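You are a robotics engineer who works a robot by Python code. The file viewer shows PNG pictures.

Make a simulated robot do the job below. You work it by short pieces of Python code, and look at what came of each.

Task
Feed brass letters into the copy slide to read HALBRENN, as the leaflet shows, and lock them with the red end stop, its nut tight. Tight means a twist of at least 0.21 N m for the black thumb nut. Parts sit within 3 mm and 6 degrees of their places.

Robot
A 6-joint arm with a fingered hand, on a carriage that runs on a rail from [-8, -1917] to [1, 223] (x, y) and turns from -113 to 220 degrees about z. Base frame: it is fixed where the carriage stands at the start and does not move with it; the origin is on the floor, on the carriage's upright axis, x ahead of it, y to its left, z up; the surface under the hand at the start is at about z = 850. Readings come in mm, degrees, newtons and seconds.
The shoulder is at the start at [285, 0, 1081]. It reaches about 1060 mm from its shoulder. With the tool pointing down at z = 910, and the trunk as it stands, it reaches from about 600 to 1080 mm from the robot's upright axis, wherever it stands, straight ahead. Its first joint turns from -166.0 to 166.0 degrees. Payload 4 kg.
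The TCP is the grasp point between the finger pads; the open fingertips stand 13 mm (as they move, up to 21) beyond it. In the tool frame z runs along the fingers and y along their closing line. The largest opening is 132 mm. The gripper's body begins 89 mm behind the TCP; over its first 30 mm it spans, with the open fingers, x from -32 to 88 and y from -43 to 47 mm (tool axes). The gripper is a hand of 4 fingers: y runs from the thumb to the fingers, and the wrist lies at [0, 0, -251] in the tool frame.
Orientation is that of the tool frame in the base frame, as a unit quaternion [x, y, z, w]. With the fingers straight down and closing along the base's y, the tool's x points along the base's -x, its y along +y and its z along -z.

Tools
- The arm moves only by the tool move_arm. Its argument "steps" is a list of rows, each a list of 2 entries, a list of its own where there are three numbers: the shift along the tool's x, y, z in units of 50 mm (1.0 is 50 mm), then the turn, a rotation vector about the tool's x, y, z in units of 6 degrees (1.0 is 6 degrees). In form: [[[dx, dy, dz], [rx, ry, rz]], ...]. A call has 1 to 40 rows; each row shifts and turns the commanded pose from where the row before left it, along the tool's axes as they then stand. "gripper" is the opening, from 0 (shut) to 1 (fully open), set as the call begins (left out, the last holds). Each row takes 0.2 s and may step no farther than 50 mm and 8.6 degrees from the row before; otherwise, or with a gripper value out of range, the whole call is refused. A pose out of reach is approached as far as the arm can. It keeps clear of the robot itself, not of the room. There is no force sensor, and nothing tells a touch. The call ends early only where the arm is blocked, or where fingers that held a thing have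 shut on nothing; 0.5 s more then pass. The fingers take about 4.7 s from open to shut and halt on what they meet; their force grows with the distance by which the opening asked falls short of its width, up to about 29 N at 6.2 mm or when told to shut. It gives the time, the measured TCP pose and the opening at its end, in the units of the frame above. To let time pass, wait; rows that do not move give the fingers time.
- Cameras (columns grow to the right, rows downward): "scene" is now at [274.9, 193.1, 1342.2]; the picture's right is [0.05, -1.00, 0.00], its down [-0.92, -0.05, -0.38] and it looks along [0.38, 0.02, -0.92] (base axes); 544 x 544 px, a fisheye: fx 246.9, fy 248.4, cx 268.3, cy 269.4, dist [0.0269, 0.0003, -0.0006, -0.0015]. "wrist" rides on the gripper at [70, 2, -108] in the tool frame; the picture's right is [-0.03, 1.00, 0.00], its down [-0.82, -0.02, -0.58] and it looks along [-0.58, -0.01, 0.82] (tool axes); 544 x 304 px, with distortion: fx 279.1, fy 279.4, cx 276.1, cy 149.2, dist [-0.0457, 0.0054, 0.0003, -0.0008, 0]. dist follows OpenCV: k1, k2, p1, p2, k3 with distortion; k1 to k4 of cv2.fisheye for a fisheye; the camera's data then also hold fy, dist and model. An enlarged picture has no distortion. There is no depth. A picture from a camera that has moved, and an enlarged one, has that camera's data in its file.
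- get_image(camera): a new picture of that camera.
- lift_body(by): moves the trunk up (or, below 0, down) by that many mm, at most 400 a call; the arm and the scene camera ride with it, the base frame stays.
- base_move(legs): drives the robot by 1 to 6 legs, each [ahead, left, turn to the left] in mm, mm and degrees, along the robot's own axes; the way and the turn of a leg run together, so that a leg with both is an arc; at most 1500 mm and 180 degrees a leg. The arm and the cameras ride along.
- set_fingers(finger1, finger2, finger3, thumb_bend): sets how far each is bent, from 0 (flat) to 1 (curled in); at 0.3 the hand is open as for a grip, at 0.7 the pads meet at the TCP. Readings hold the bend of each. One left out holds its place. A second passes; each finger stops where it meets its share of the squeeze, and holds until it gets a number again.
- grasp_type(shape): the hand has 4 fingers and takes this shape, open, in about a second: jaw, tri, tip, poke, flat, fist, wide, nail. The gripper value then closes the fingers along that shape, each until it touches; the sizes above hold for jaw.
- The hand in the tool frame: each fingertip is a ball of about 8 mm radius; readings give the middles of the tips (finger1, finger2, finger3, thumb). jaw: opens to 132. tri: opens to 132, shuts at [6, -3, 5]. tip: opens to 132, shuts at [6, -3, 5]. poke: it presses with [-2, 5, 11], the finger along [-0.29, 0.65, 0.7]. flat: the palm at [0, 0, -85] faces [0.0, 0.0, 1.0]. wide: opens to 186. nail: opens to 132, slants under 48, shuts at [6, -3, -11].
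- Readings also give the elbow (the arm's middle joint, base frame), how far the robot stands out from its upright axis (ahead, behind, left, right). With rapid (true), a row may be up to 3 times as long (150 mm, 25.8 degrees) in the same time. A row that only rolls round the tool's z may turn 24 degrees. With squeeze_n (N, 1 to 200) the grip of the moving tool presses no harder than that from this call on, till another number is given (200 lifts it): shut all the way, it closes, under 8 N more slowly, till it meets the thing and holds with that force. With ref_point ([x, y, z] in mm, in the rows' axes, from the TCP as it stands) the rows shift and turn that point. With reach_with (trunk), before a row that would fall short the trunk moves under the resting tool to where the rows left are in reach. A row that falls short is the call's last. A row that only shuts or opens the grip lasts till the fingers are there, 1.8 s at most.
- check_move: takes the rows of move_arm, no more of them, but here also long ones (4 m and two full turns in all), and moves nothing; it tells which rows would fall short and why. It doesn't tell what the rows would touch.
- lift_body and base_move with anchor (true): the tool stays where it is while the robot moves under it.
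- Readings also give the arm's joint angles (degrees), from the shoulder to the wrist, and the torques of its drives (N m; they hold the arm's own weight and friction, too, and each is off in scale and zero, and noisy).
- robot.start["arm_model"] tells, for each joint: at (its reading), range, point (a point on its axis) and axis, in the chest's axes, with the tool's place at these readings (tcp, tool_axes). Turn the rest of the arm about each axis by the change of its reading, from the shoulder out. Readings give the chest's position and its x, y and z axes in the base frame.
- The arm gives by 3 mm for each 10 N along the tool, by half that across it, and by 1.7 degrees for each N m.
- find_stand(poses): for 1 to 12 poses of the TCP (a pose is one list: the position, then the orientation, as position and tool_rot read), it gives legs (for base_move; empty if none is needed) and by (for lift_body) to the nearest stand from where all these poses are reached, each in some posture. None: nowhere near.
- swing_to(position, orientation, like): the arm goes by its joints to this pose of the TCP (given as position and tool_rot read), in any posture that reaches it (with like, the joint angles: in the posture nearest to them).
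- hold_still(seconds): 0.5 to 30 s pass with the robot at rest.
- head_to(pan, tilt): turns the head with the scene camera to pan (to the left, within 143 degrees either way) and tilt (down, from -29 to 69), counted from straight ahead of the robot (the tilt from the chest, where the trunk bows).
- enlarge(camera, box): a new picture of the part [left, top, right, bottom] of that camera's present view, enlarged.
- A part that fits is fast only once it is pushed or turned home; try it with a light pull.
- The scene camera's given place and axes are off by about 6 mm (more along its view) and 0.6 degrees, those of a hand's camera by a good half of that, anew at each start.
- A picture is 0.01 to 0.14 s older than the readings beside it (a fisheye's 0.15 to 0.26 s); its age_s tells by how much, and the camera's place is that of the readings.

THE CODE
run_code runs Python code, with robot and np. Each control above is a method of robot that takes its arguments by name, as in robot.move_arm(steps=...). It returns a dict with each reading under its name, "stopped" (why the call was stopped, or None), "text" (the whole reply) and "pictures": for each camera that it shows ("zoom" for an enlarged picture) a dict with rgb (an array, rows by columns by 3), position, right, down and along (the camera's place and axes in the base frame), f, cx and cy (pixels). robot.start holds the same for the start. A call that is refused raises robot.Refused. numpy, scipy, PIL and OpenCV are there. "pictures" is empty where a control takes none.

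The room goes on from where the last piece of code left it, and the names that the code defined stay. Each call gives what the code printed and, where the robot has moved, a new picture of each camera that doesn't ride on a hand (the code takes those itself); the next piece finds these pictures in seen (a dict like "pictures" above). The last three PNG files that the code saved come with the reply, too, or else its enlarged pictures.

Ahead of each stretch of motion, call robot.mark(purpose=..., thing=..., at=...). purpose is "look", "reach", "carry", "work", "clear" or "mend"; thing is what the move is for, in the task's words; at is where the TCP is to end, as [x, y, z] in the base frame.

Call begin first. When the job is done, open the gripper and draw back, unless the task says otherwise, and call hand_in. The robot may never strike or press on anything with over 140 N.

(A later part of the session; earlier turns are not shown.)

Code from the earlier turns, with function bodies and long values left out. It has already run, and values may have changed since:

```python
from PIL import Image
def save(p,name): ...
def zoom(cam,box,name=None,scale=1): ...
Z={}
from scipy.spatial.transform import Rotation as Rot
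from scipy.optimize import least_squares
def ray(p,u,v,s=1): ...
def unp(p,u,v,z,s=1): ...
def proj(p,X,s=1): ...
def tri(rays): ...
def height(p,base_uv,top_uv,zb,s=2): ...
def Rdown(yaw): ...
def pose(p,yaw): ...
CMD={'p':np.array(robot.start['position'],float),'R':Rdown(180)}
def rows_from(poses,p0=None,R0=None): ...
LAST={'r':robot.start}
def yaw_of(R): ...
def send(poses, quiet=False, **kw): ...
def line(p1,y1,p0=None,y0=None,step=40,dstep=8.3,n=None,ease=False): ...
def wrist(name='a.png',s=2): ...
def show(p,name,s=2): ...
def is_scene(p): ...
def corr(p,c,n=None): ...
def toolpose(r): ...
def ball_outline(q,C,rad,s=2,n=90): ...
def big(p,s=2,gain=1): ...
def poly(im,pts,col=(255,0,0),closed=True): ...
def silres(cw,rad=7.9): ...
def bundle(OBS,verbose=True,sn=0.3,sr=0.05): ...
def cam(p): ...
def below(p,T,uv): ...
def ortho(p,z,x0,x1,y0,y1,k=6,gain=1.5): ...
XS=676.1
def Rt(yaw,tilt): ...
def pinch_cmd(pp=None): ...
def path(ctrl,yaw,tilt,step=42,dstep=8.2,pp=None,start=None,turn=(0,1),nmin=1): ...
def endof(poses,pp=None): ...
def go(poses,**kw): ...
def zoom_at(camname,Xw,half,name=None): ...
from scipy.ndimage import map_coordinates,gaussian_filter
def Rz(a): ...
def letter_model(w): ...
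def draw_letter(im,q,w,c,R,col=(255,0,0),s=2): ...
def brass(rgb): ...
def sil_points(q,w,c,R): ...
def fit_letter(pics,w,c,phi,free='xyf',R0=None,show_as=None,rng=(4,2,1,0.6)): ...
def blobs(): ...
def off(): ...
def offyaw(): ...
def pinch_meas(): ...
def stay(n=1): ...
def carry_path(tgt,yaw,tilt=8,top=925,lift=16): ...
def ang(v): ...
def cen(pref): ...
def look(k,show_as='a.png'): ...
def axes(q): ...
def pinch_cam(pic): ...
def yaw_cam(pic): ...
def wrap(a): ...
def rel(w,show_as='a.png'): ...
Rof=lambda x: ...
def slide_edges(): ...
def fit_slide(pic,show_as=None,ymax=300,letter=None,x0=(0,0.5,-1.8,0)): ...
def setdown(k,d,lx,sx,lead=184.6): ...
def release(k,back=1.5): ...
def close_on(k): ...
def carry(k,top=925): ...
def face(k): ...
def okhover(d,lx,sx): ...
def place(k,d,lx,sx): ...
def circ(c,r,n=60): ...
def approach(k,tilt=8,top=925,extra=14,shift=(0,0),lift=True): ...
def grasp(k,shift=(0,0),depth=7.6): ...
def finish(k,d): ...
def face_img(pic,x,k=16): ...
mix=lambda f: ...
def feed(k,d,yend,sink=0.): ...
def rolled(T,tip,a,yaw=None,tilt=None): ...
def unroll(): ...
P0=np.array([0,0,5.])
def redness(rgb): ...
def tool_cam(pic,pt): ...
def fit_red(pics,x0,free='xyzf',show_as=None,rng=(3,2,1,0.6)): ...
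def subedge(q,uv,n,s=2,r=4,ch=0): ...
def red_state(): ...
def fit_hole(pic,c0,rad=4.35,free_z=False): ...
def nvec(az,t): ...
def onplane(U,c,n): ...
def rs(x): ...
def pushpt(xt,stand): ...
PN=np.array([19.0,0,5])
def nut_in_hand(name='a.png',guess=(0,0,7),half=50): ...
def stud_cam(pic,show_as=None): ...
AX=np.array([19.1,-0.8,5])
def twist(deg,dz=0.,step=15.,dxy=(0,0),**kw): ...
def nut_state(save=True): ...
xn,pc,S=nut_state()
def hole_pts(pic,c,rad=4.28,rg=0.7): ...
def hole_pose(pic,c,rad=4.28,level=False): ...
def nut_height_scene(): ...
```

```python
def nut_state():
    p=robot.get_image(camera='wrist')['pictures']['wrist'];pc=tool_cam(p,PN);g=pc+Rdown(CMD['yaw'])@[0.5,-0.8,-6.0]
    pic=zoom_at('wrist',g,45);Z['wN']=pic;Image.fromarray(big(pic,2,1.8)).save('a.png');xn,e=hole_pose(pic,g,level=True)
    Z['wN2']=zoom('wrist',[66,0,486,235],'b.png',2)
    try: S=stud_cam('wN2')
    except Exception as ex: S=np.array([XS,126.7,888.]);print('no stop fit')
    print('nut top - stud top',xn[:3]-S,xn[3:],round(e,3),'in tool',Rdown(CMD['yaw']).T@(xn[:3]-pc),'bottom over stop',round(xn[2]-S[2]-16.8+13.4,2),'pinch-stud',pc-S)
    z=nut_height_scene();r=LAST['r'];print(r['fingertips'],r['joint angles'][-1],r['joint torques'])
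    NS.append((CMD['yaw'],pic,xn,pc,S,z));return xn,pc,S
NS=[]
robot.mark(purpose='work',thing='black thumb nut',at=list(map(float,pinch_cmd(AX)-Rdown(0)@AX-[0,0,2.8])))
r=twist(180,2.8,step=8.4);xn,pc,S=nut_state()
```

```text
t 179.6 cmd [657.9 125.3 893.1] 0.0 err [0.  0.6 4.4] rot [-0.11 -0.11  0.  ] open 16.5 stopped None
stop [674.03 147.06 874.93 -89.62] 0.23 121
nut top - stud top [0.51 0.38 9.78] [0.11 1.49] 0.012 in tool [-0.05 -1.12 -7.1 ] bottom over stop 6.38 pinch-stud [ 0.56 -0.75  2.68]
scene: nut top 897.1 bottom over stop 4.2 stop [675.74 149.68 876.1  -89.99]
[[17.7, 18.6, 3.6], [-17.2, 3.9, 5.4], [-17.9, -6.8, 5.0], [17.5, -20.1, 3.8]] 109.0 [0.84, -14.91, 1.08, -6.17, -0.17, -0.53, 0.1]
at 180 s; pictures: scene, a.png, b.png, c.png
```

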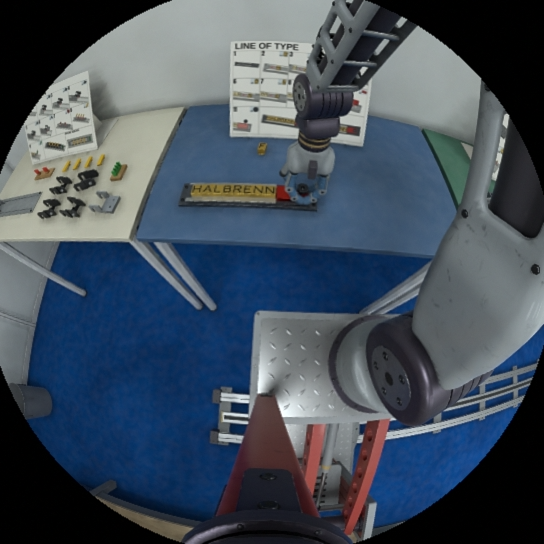

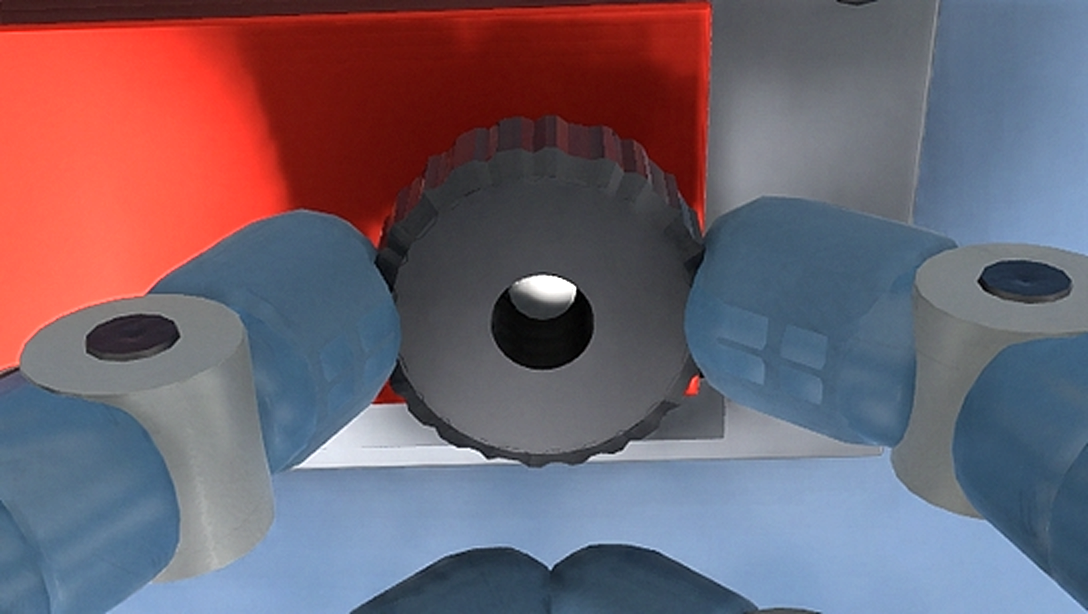

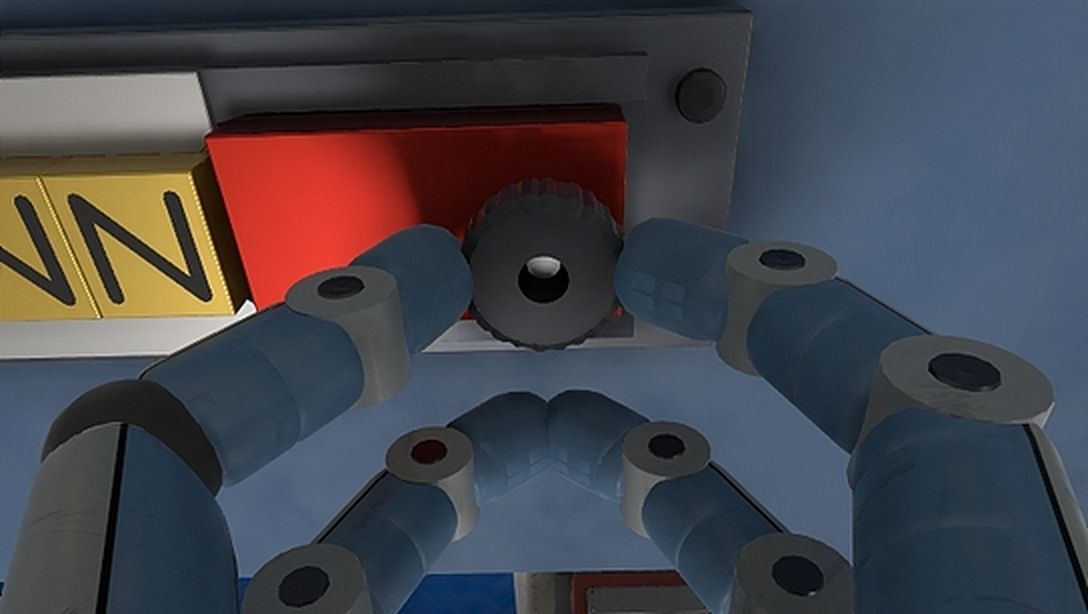

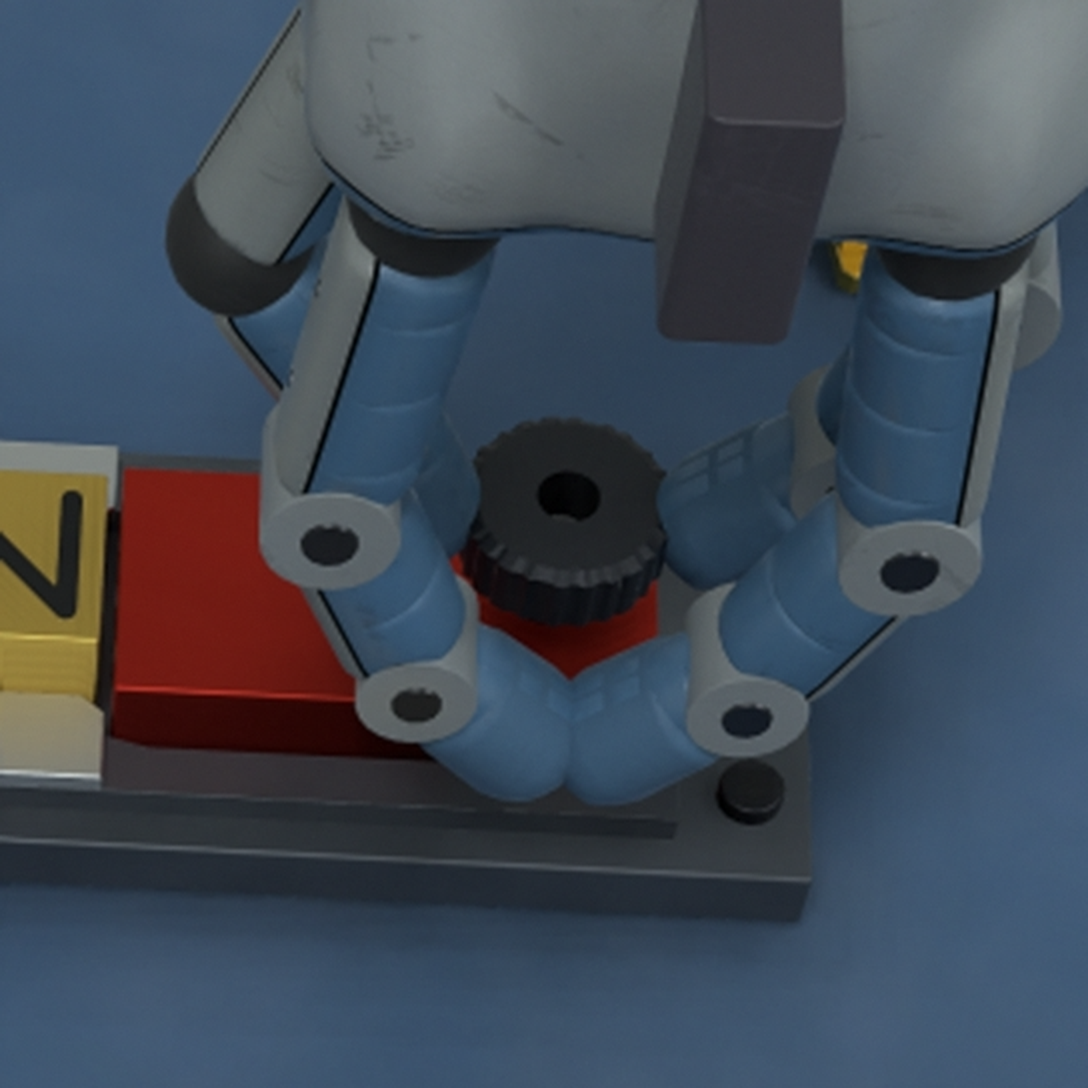

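```python
robot.mark(purpose='work',thing='black thumb nut',at=list(map(float,pinch_cmd(AX)-Rdown(-57)@AX)))
r=twist(57,-0.8,step=8.4);print(r['joint angles'],r['joint torques'])
r=go(stay(),gripper=35/132);print(r['fingertips'])
STUD=pinch_cmd(AX).copy();print(STUD)
def roll_rows(deg,step=23.5,p=None,y0=None):
    p=CMD['p'].copy() if p is None else p;y0=CMD['yaw'] if y0 is None else y0;n=int(np.ceil(abs(deg)/step))
    return [(p,y0-deg*k/n,Rdown(y0-deg*k/n),0.) for k in range(1,n+1)]
def rows_from(poses,p0=None,R0=None):
    p=CMD['p'].copy() if p0 is None else p0; R=CMD['R'].copy() if R0 is None else R0
    rows=[]
    for q,S_ in poses:
        rows.append([list(map(float,np.round(R.T@(q-p)/50,7)+0.)),list(map(float,np.round(np.degrees(Rot.from_matrix(R.T@S_).as_rotvec())/6,7)+0.))]); p,R=q,S_
    return rows
ft=np.array(r['fingertips'])
if np.abs(ft[:,1]).min()>22:
    a=path([STUD],-57+16,0,pp=P0,step=10);b=roll_rows(-(275+41),p=a[-1][0],y0=a[-1][1])
    robot.mark(purpose='work',thing='black thumb nut',at=list(map(float,a[-1][0])))
    r=go(a+b);print(r['fingertips'],r['joint angles'],r['joint torques'])
    PN=np.array([0.6,0,5]);xn,pc,S=nut_state()
```

```text
t 181.5 cmd [665.93 141.68 893.9 ] -57.0 err [-0.73 -0.68  3.5 ] rot [-0.31 -0.09  0.28] open 16.5 stopped None
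[-20.6, 21.5, 0.0, 130.3, -0.6, 28.3, 168.0] [1.1, -16.51, 1.16, -6.49, -0.23, -0.14, 0.08]
t 183.2 cmd [665.93 141.68 893.9 ] -57.0 err [-0.43 -0.88  3.5 ] rot [-0.31 -0.09  0.28] open 37.0 stopped None
[[18.1, 25.1, 4.1], [-17.9, 24.8, 5.3], [-17.8, -24.9, 4.5], [18.0, -26.6, 4.4]]
[677.  126.1 888.9]
t 186.9 cmd [677.  126.1 893.9] 275.0 err [-1.2  1.9  2.5] rot [0.07 0.25 0.27] open 35.7 stopped None
[[18.1, 25.1, 4.1], [-17.9, 24.8, 5.3], [-17.8, -24.9, 4.5], [17.4, -25.1, 5.3]] [-17.9, 22.1, 0.0, 129.3, 0.2, 28.7, -167.8] [-0.14, -17.28, 1.15, -6.12, -0.25, -0.01, 0.19]
stop [673.48 148.22 874.76 -89.7 ] 0.2 142
nut top - stud top [-0.03 -0.43  9.5 ] [-0.07  0.12] 0.01 in tool [ 0.58  0.29 -8.31] bottom over stop 6.1 pinch-stud [0.21 0.17 1.19]
scene: nut top 896.9 bottom over stop 4.0 stop [675.74 149.69 876.1  -89.97]
[[18.1, 25.1, 4.1], [-17.9, 24.8, 5.3], [-17.8, -24.9, 4.5], [17.4, -25.1, 5.3]] -167.8 [-0.14, -17.28, 1.15, -6.12, -0.25, -0.01, 0.19]
at 187 s; pictures: scene, a.png, b.png, c.png
```

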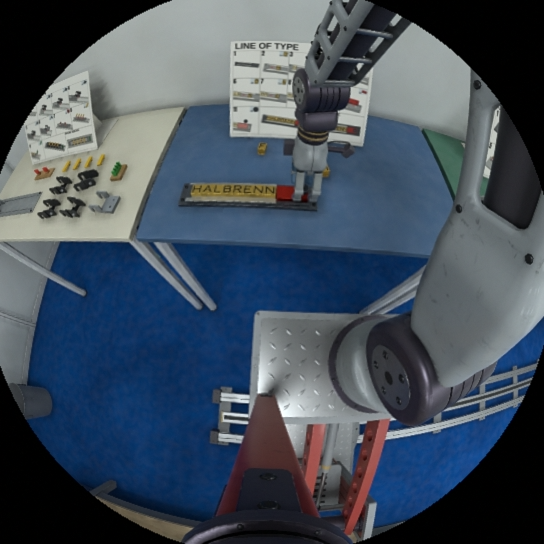

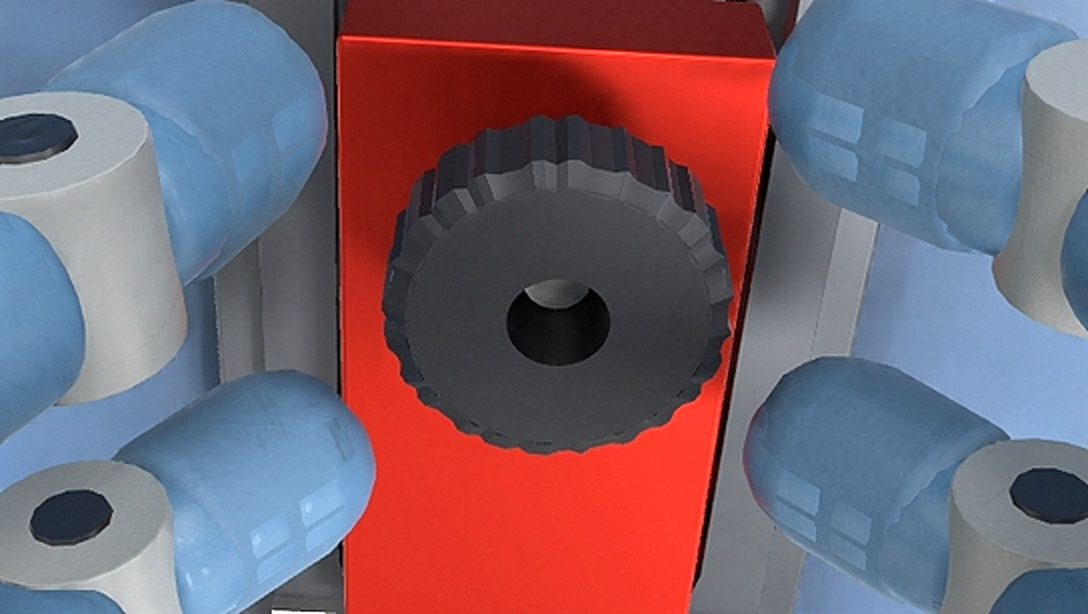

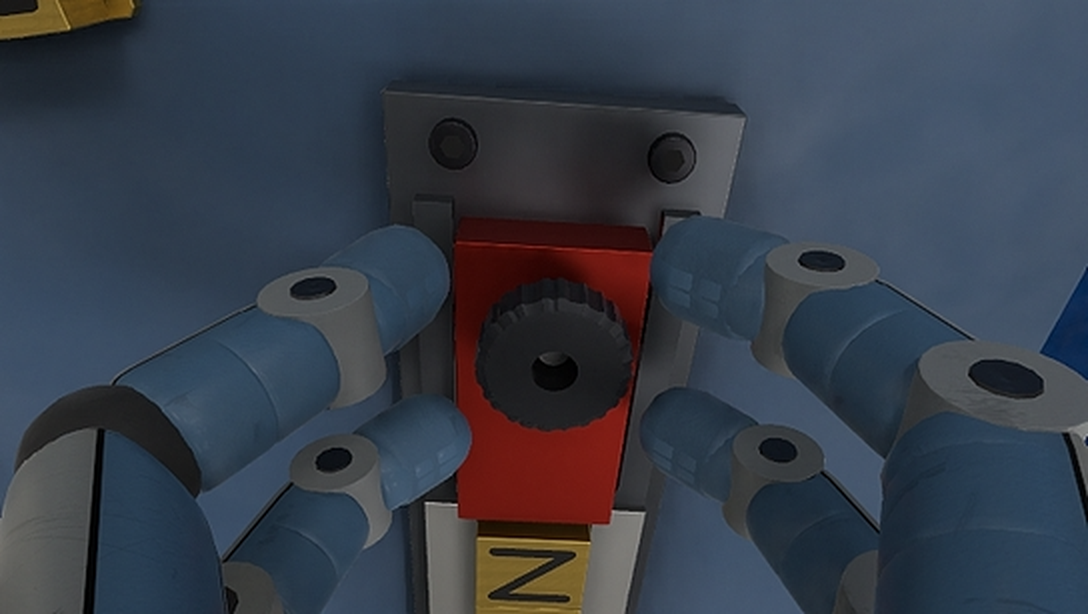

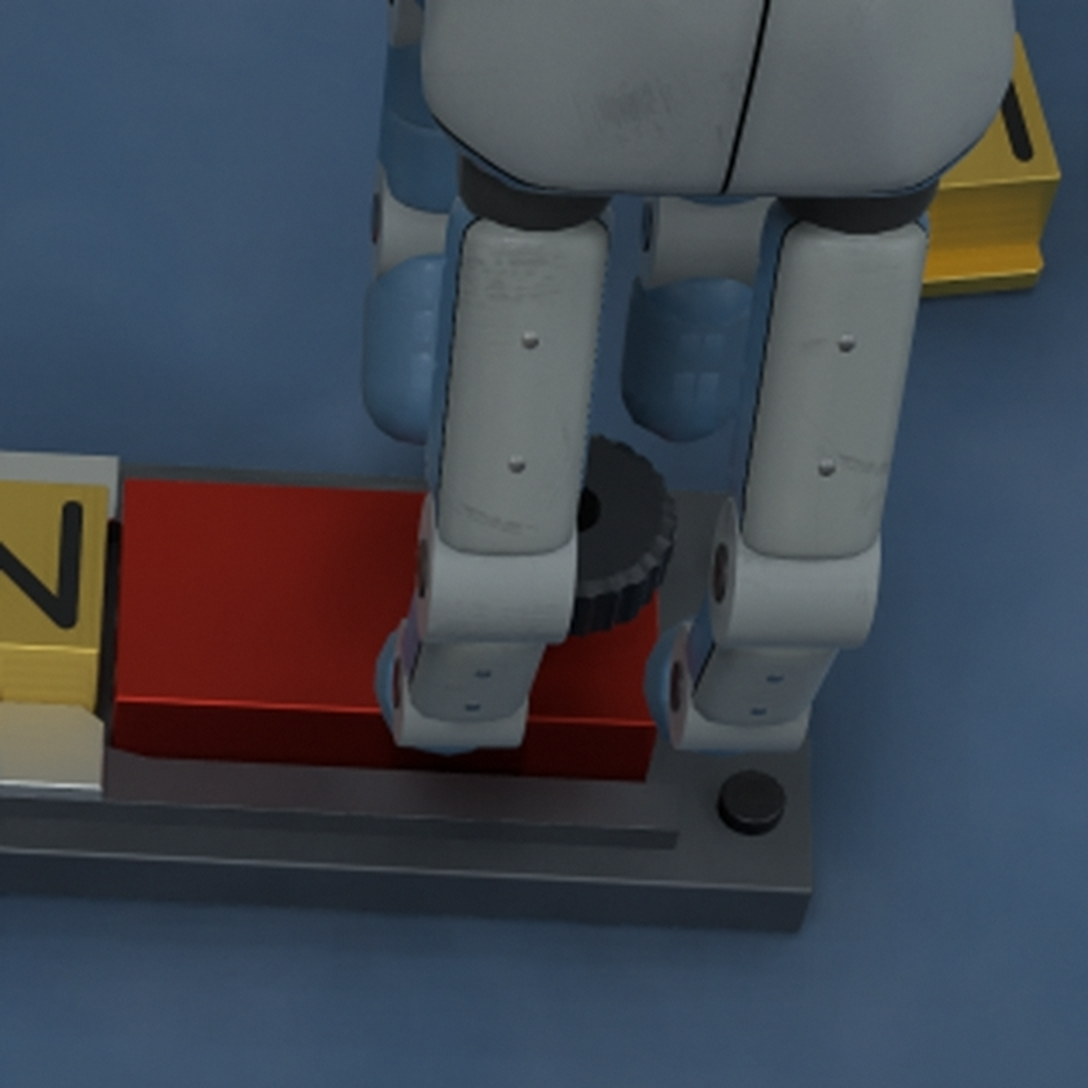

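```python
r=go(stay(),gripper=5/132,squeeze_n=12);print(r['fingertips'],r['bend'],r['joint torques'])
Z['wN2']=zoom('wrist',[126,40,426,208]);Image.fromarray(big(Z['wN2'],2,1.8)).save('a.png')
```

```text
t 188.4 cmd [677.  126.1 893.9] 275.0 err [-1.1  2.1  2. ] rot [0.07 0.25 0.27] open 4.2 stopped None
[[17.8, 10.2, 5.3], [-18.6, 8.6, 4.0], [-18.1, -9.1, 4.1], [19.3, -8.8, 3.8]] [0.69, 0.7, 0.7, 0.69] [0.43, -18.36, 1.15, -6.94, -0.34, -0.06, 0.12]
at 188 s; pictures: scene, a.png
```

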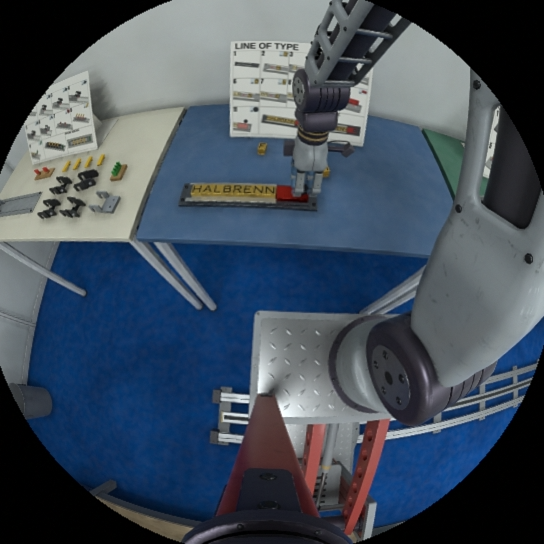

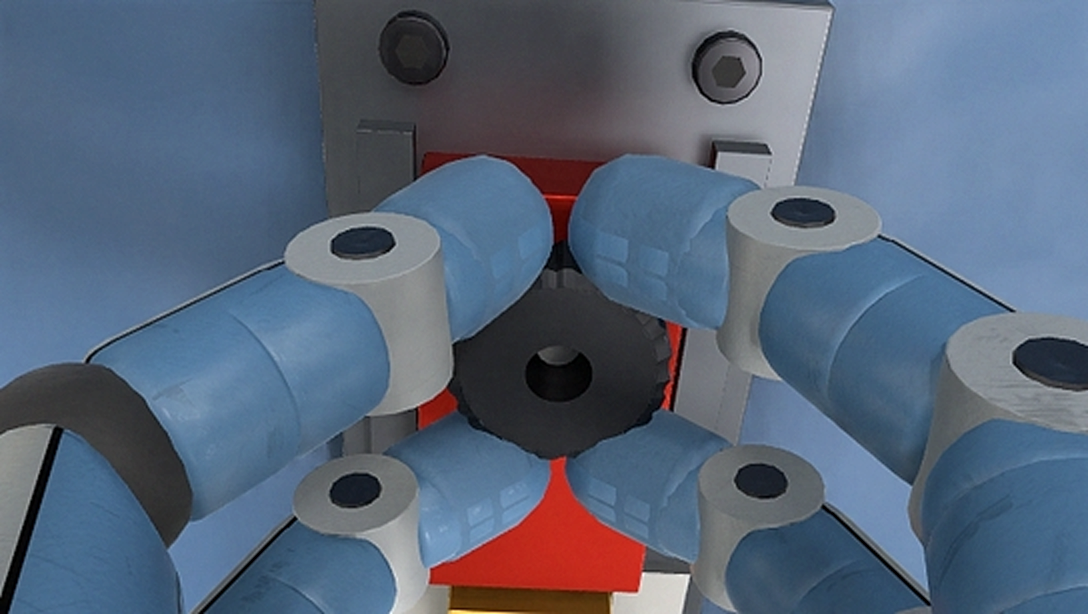

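```python
def handpic(): return zoom('wrist',[186,85,366,186])
def spin(deg=332,step=23.8):
    A=handpic();r=go(roll_rows(deg,step));print(r['fingertips'],r['joint angles'][-1],r['joint torques']);B=handpic()
    Image.fromarray(np.vstack([big(A,2,2.0),big(B,2,2.0)])).save('a.png');Z['hA'],Z['hB']=A,B
    return r,nut_height_scene()
r,z=spin()
```

```text
t 191.7 cmd [677.  126.1 893.9] -57.0 err [-1.5  2.2  2. ] rot [ 0.2  -0.11 -0.13] open 4.7 stopped None
[[17.8, 10.2, 5.3], [-17.6, 10.3, 4.9], [-18.2, -9.4, 4.9], [18.8, -10.3, 5.5]] 164.7 [0.71, -17.47, 1.06, -6.21, -0.1, -0.04, 0.13]
scene: nut top 895.7 bottom over stop 2.8 stop [675.69 149.55 876.1  -90.02]
at 192 s; pictures: scene, a.png, c.png
```

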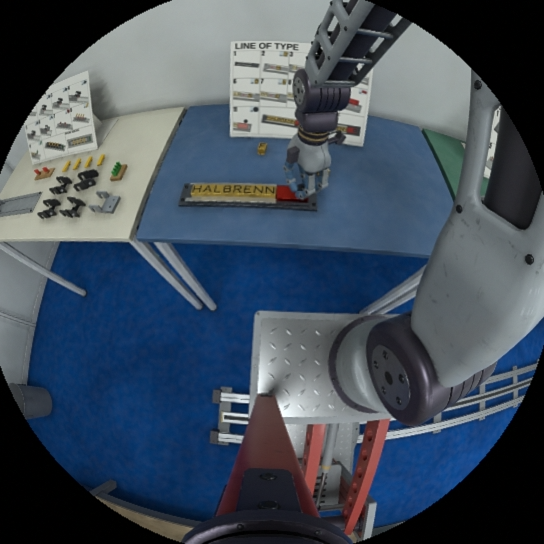

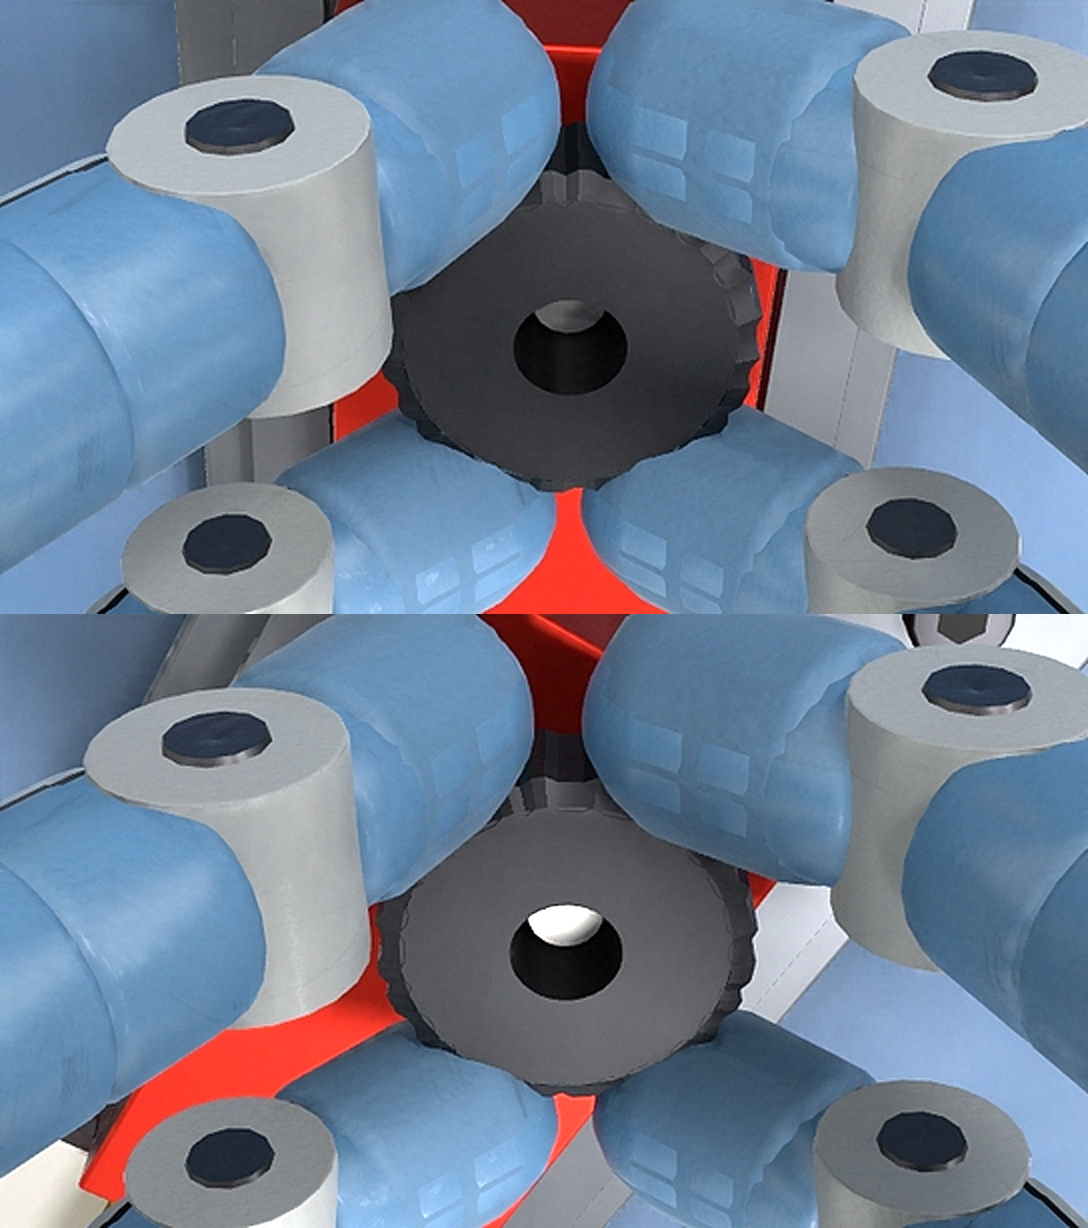

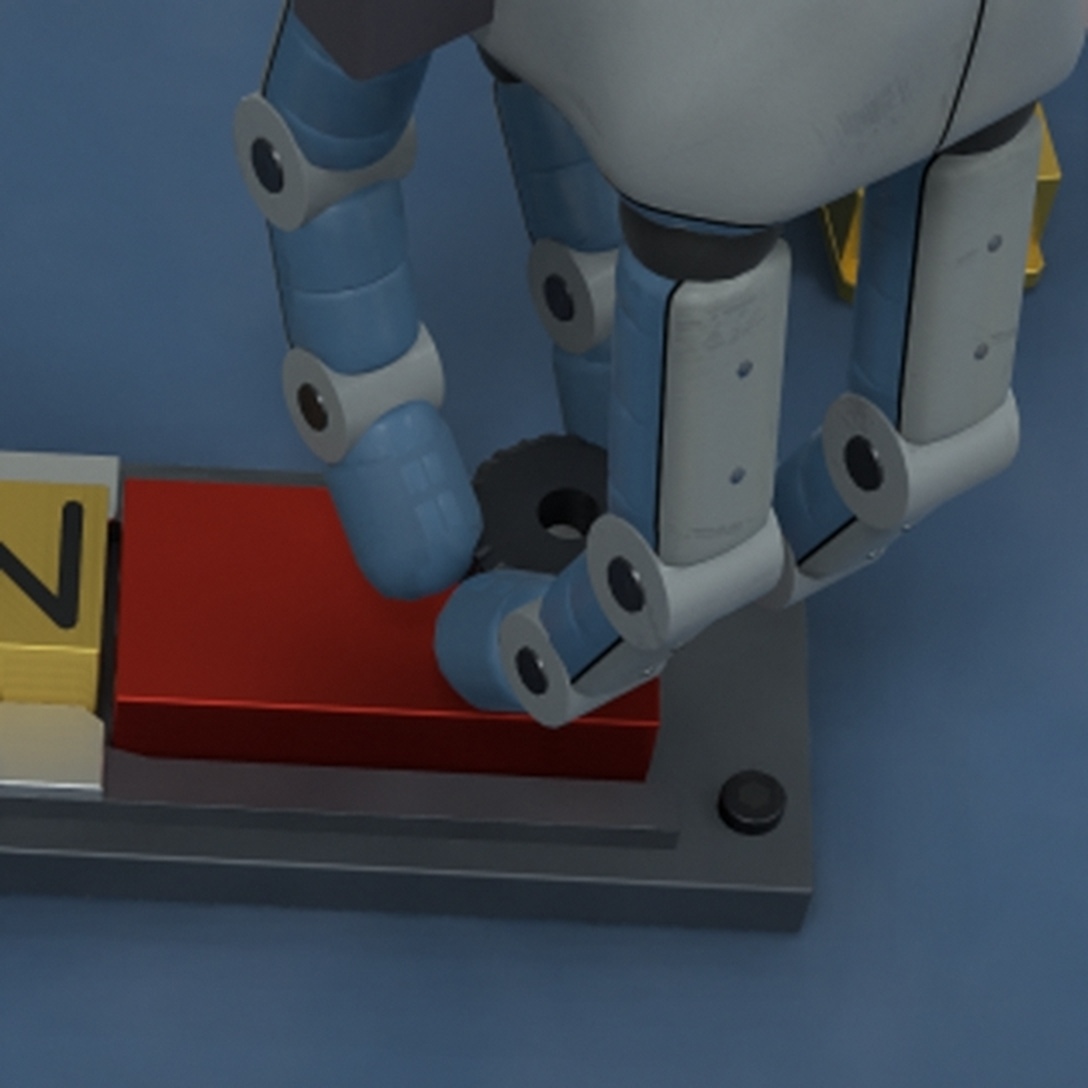

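```python
def rewind(dz=1.1,to=275,close=5,sq=12):
    r=go(stay(),gripper=20/132);ft=np.array(r['fingertips']);assert np.linalg.norm(ft[:,:2],axis=1).min()>23.6,ft
    a=[(CMD['p']-[0,0,dz],CMD['yaw']+8,Rdown(CMD['yaw']+8),0.)]
    robot.mark(purpose='work',thing='black thumb nut',at=list(map(float,a[0][0])))
    r=go(a+roll_rows(a[0][1]-to,23.8,p=a[0][0],y0=a[0][1]))
    r=go(stay(),gripper=close/132,squeeze_n=sq);print(r['fingertips'],r['joint torques'])
rewind();r,z=spin()
```

```text
t 193.1 cmd [677.  126.1 893.9] -57.0 err [-1.4  2.1  2.3] rot [ 0.2  -0.11 -0.07] open 21.8 stopped None
t 196.6 cmd [677.  126.1 892.8] 275.0 err [-1.3 -0.9  2.1] rot [0.07 0.25 0.11] open 21.5 stopped None
t 198.1 cmd [677.  126.1 892.8] 275.0 err [-1.5  0.7  0.9] rot [-0.01  0.16 -0.06] open 7.3 stopped None
[[18.3, 8.4, 4.1], [-17.7, 8.6, 3.8], [-17.8, -8.4, 3.1], [18.8, -8.0, 3.2]] [0.09, -18.32, 1.04, -7.44, -0.25, -0.48, 0.16]
t 201.5 cmd [677.  126.1 892.8] -57.0 err [-1.7  0.6  0.9] rot [-0.2   0.11  0.18] open 5.4 stopped None
[[18.3, 8.4, 4.1], [-18.2, 8.5, 5.4], [-17.5, -9.4, 3.9], [18.6, -8.5, 5.5]] 164.8 [-0.12, -18.5, 1.09, -7.1, -0.06, 0.04, 0.09]
scene: nut top 894.6 bottom over stop 1.7 stop [675.62 149.57 876.1  -90.03]
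at 202 s; pictures: scene, a.png, c.png
```

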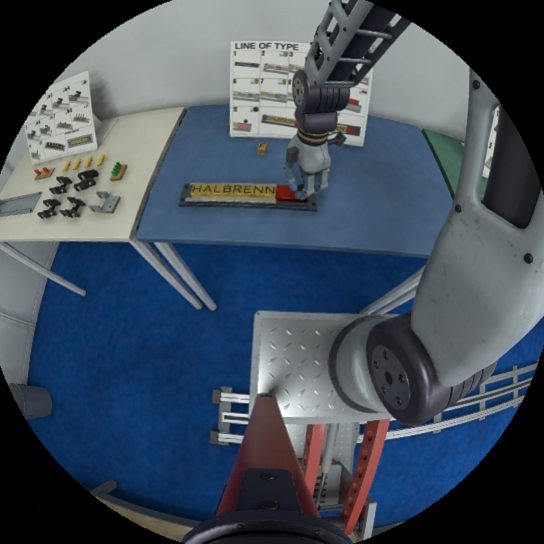

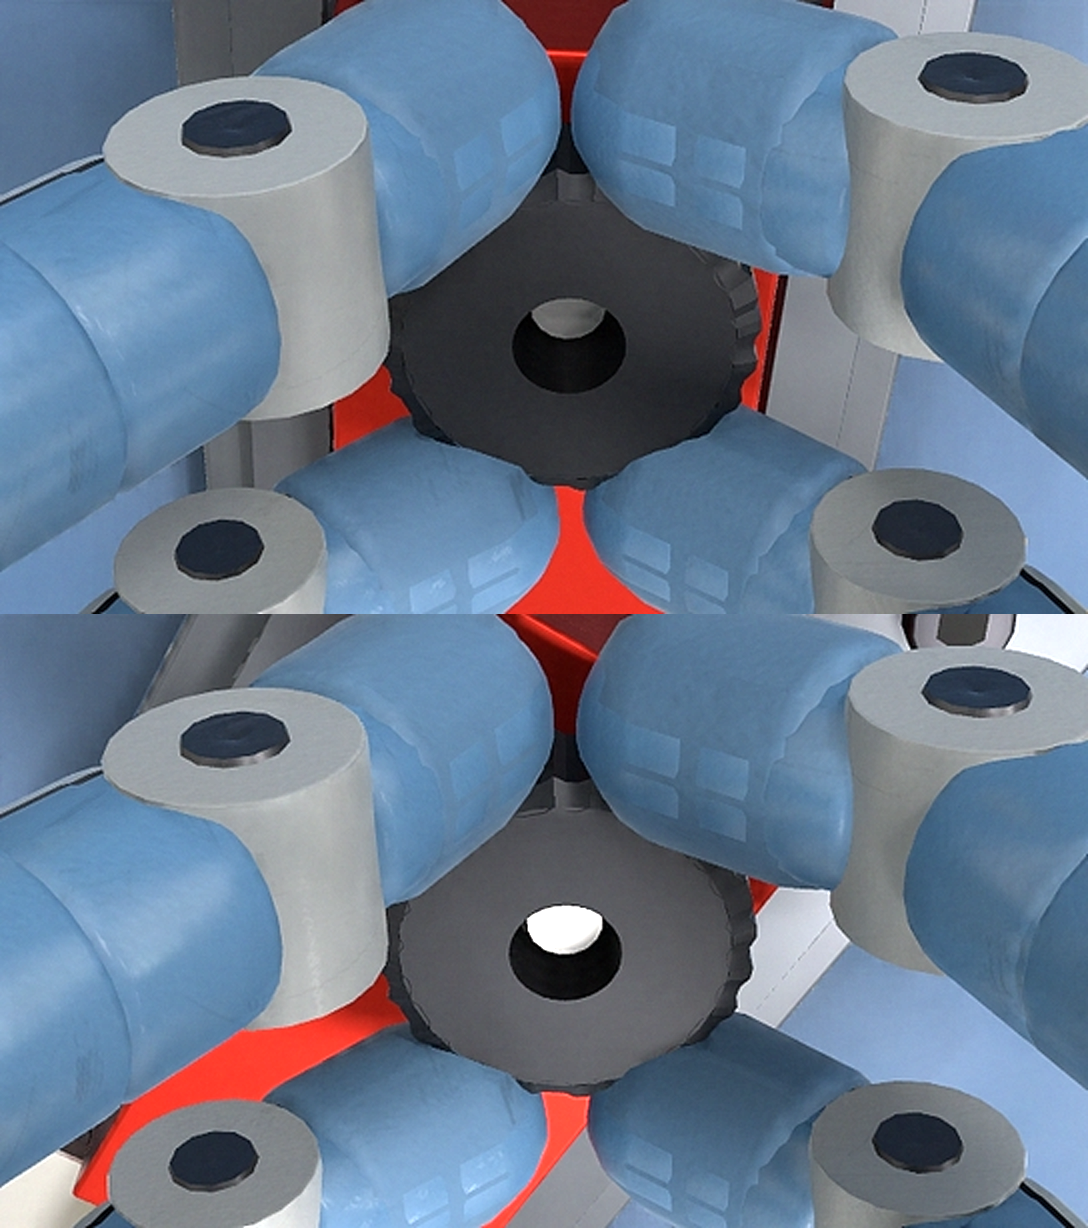

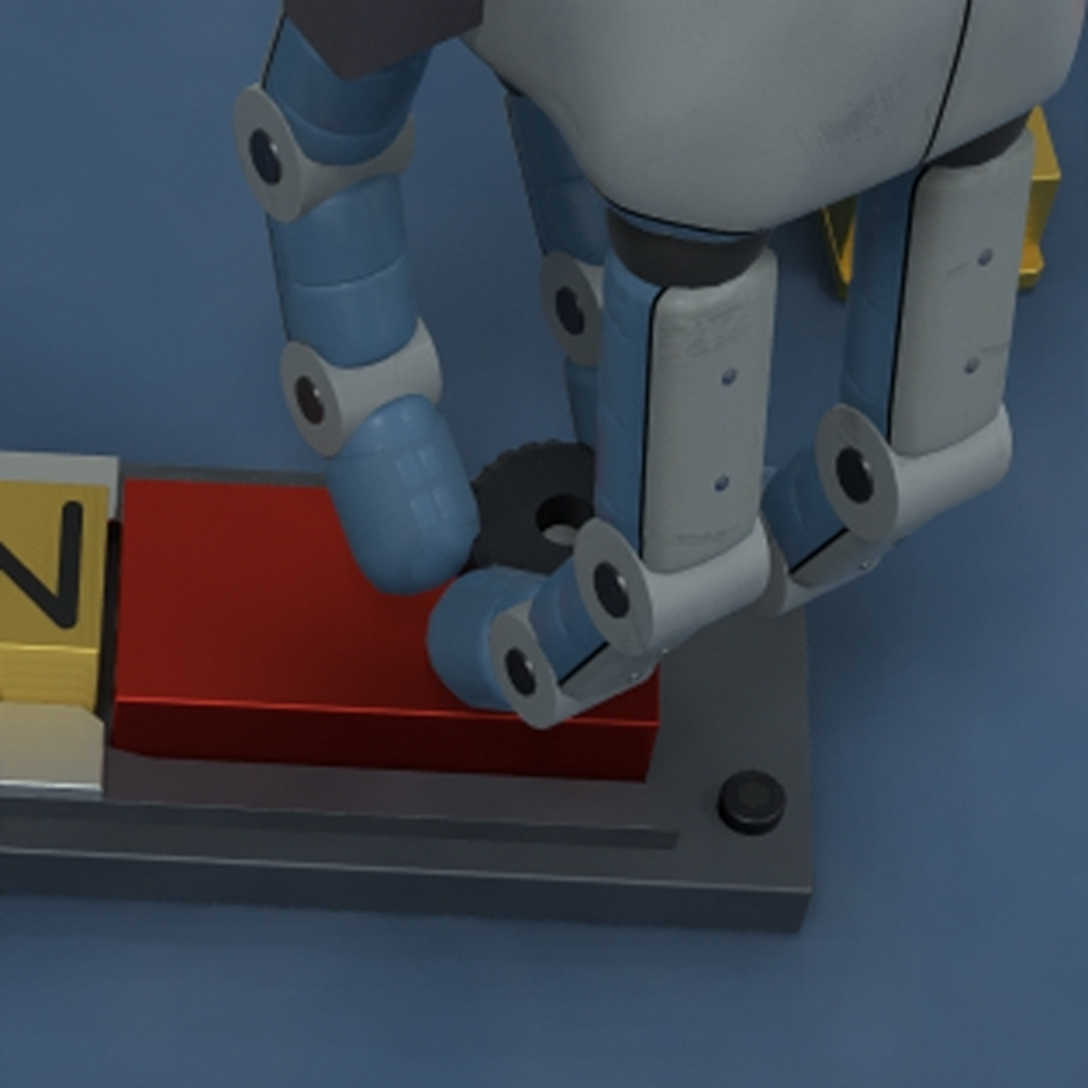

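```python
def lag(r): return float(np.degrees(Rot.from_matrix(Rot.from_quat(r['tool_rot']).as_matrix()@CMD['R'].T).as_rotvec())[2])
def spin_parts(parts,step=23.8,lim=0.26):
    A=handpic()
    for dg in parts:
        r=go(roll_rows(dg,step),quiet=True);tq=r['joint torques'][-1];print(round(CMD['yaw']),'torque',tq,'lag',round(lag(r),2),r['opening'],r['fingertips'],r['stopped'])
        if tq>lim or r['stopped']: break
    B=handpic();Image.fromarray(np.vstack([big(A,2,2.0),big(B,2,2.0)])).save('a.png');Z['hA'],Z['hB']=A,B
    return r,nut_height_scene()
rewind();r,z=spin_parts([190,71,71])
```

```text
t 203.0 cmd [677.  126.1 892.8] -57.0 err [-1.1  0.5  2.3] rot [-0.2   0.11  0.28] open 22.1 stopped None
t 206.5 cmd [677.  126.1 891.7] 275.0 err [-0.4  0.4  2.3] rot [0.16 0.01 0.27] open 21.8 stopped None
t 208.0 cmd [677.  126.1 891.7] 275.0 err [0.  0.2 1.2] rot [ 0.08 -0.08 -0.06] open 7.6 stopped None
[[17.9, 7.4, 3.6], [-18.5, 9.0, 4.1], [-17.5, -8.0, 3.9], [18.9, -8.0, 2.5]] [0.5, -18.27, 1.02, -7.31, -0.22, -0.29, 0.05]
85 torque 0.1 lag 0.22 5.7 [[17.7, 8.6, 5.4], [-17.9, 10.0, 3.2], [-17.4, -8.1, 5.1], [19.8, -9.3, 4.7]] None
14 torque 0.12 lag 0.14 5.7 [[17.7, 8.6, 5.4], [-18.4, 10.2, 5.4], [-17.4, -8.1, 5.1], [17.9, -11.0, 3.6]] None
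-57 torque 0.08 lag 0.03 3.1 [[17.7, 8.6, 5.4], [-18.4, 10.2, 5.4], [-18.1, -8.2, 4.8], [18.4, -9.2, 5.0]] None
scene: nut top 893.5 bottom over stop 0.6 stop [675.66 149.65 876.1  -90.02]
at 213 s; pictures: scene, a.png, c.png
```

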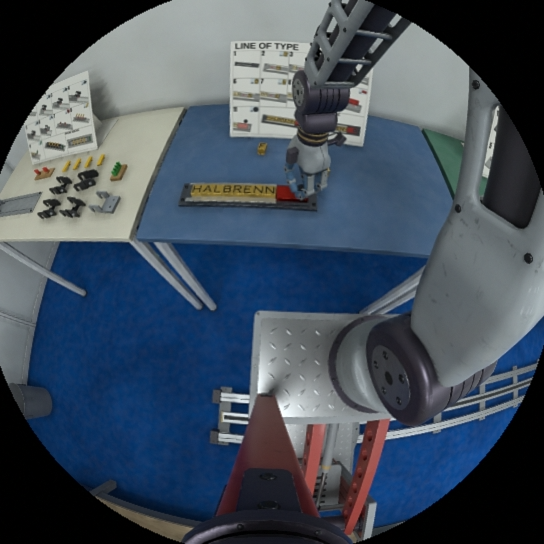

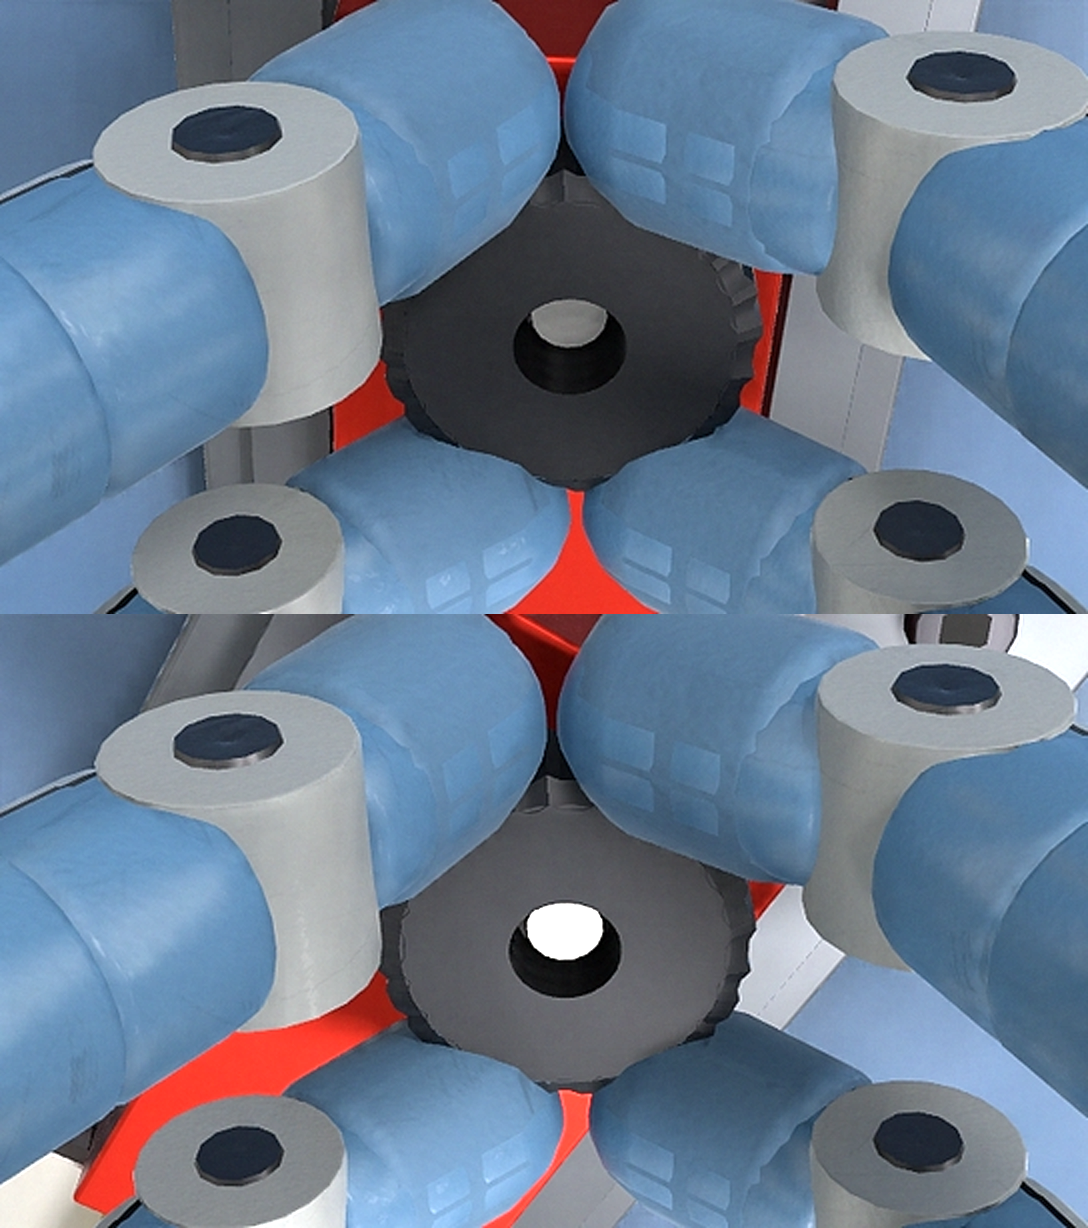

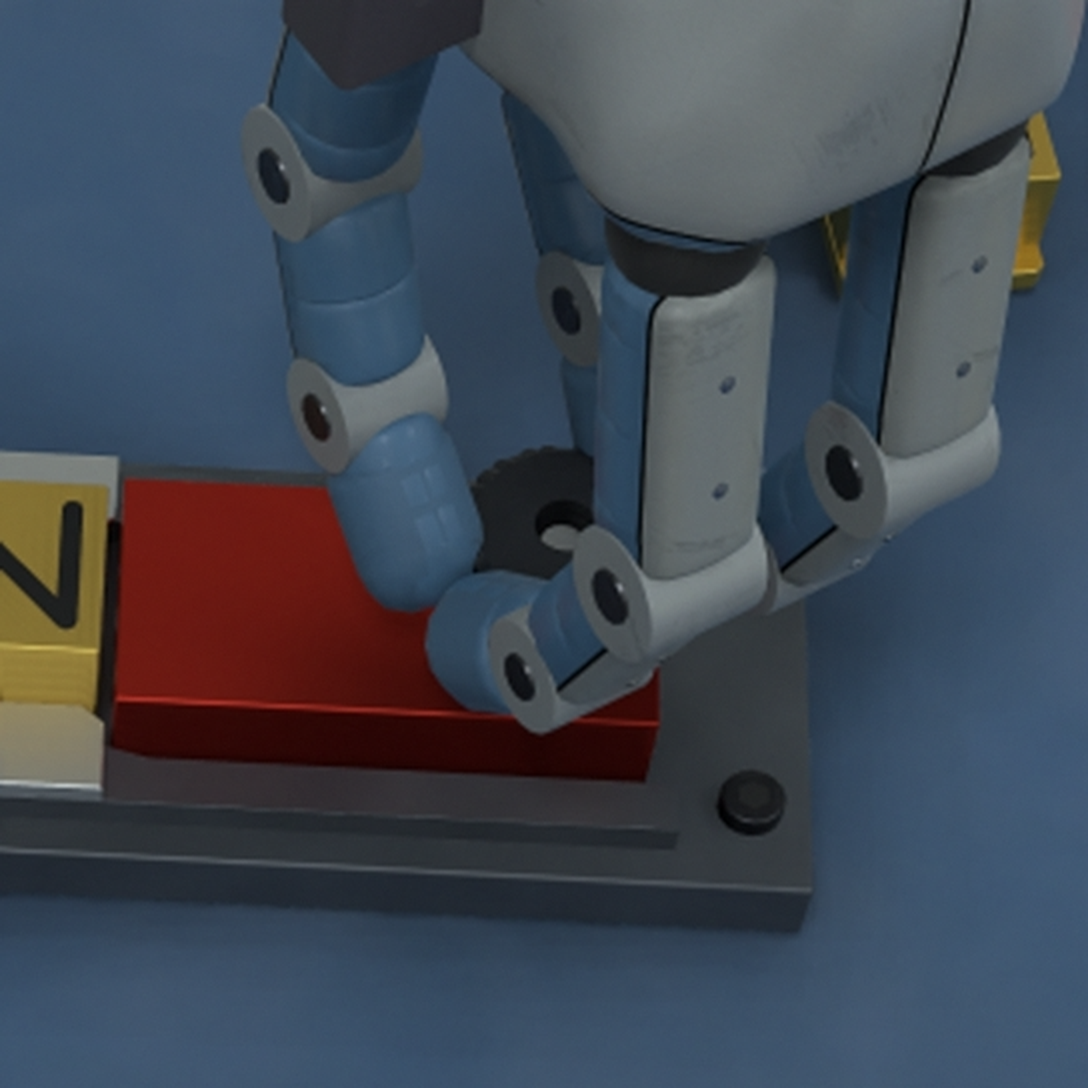

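```python
rewind(dz=0.8,close=4,sq=20);r,z=spin_parts([71,47,47,47,40,40,40],lim=0.21)
```

```text
t 215.2 cmd [677.  126.1 891.7] -57.0 err [-1.7  0.2  2.8] rot [-0.16 -0.05 -0.07] open 21.9 stopped None
t 218.7 cmd [677.  126.1 890.9] 275.0 err [-0.4 -0.3  1.5] rot [0.   0.   0.11] open 21.8 stopped None
t 220.9 cmd [677.  126.1 890.9] 275.0 err [-0.4 -0.3  1.1] rot [0.   0.   0.11] open 5.7 stopped None
[[18.4, 7.8, 4.2], [-18.3, 8.2, 4.3], [-18.5, -8.3, 4.1], [19.0, -6.5, 3.7]] [1.69, -18.28, 1.2, -6.17, -0.48, 0.15, 0.09]
204 torque 0.06 lag 0.01 4.5 [[18.4, 7.8, 4.2], [-17.5, 10.2, 4.6], [-18.5, -8.3, 4.1], [19.0, -6.5, 3.7]] None
157 torque 0.14 lag 0.04 4.1 [[18.4, 7.8, 4.2], [-17.5, 10.2, 4.6], [-18.2, -8.7, 4.7], [19.0, -6.5, 3.7]] None
110 torque 0.15 lag -0.3 5.0 [[18.5, 11.4, 5.1], [-17.5, 10.2, 4.6], [-17.6, -10.4, 4.3], [18.7, -8.3, 5.2]] None
63 torque 0.16 lag 0.18 4.8 [[17.7, 9.7, 3.9], [-17.5, 10.2, 4.6], [-18.0, -8.2, 5.1], [18.7, -8.3, 5.2]] None
23 torque 0.21 lag -0.16 3.6 [[17.7, 9.7, 3.9], [-17.5, 10.2, 4.6], [-18.0, -8.0, 4.8], [18.7, -10.9, 6.0]] None
-17 torque 0.23 lag 0.09 2.9 [[18.7, 11.7, 6.4], [-17.5, 10.2, 4.6], [-18.0, -5.8, 3.1], [18.7, -12.2, 6.5]] None
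scene: nut top 892.8 bottom over stop -0.1 stop [675.64 149.44 876.1  -90.32]
at 227 s; pictures: scene, a.png, c.png
```

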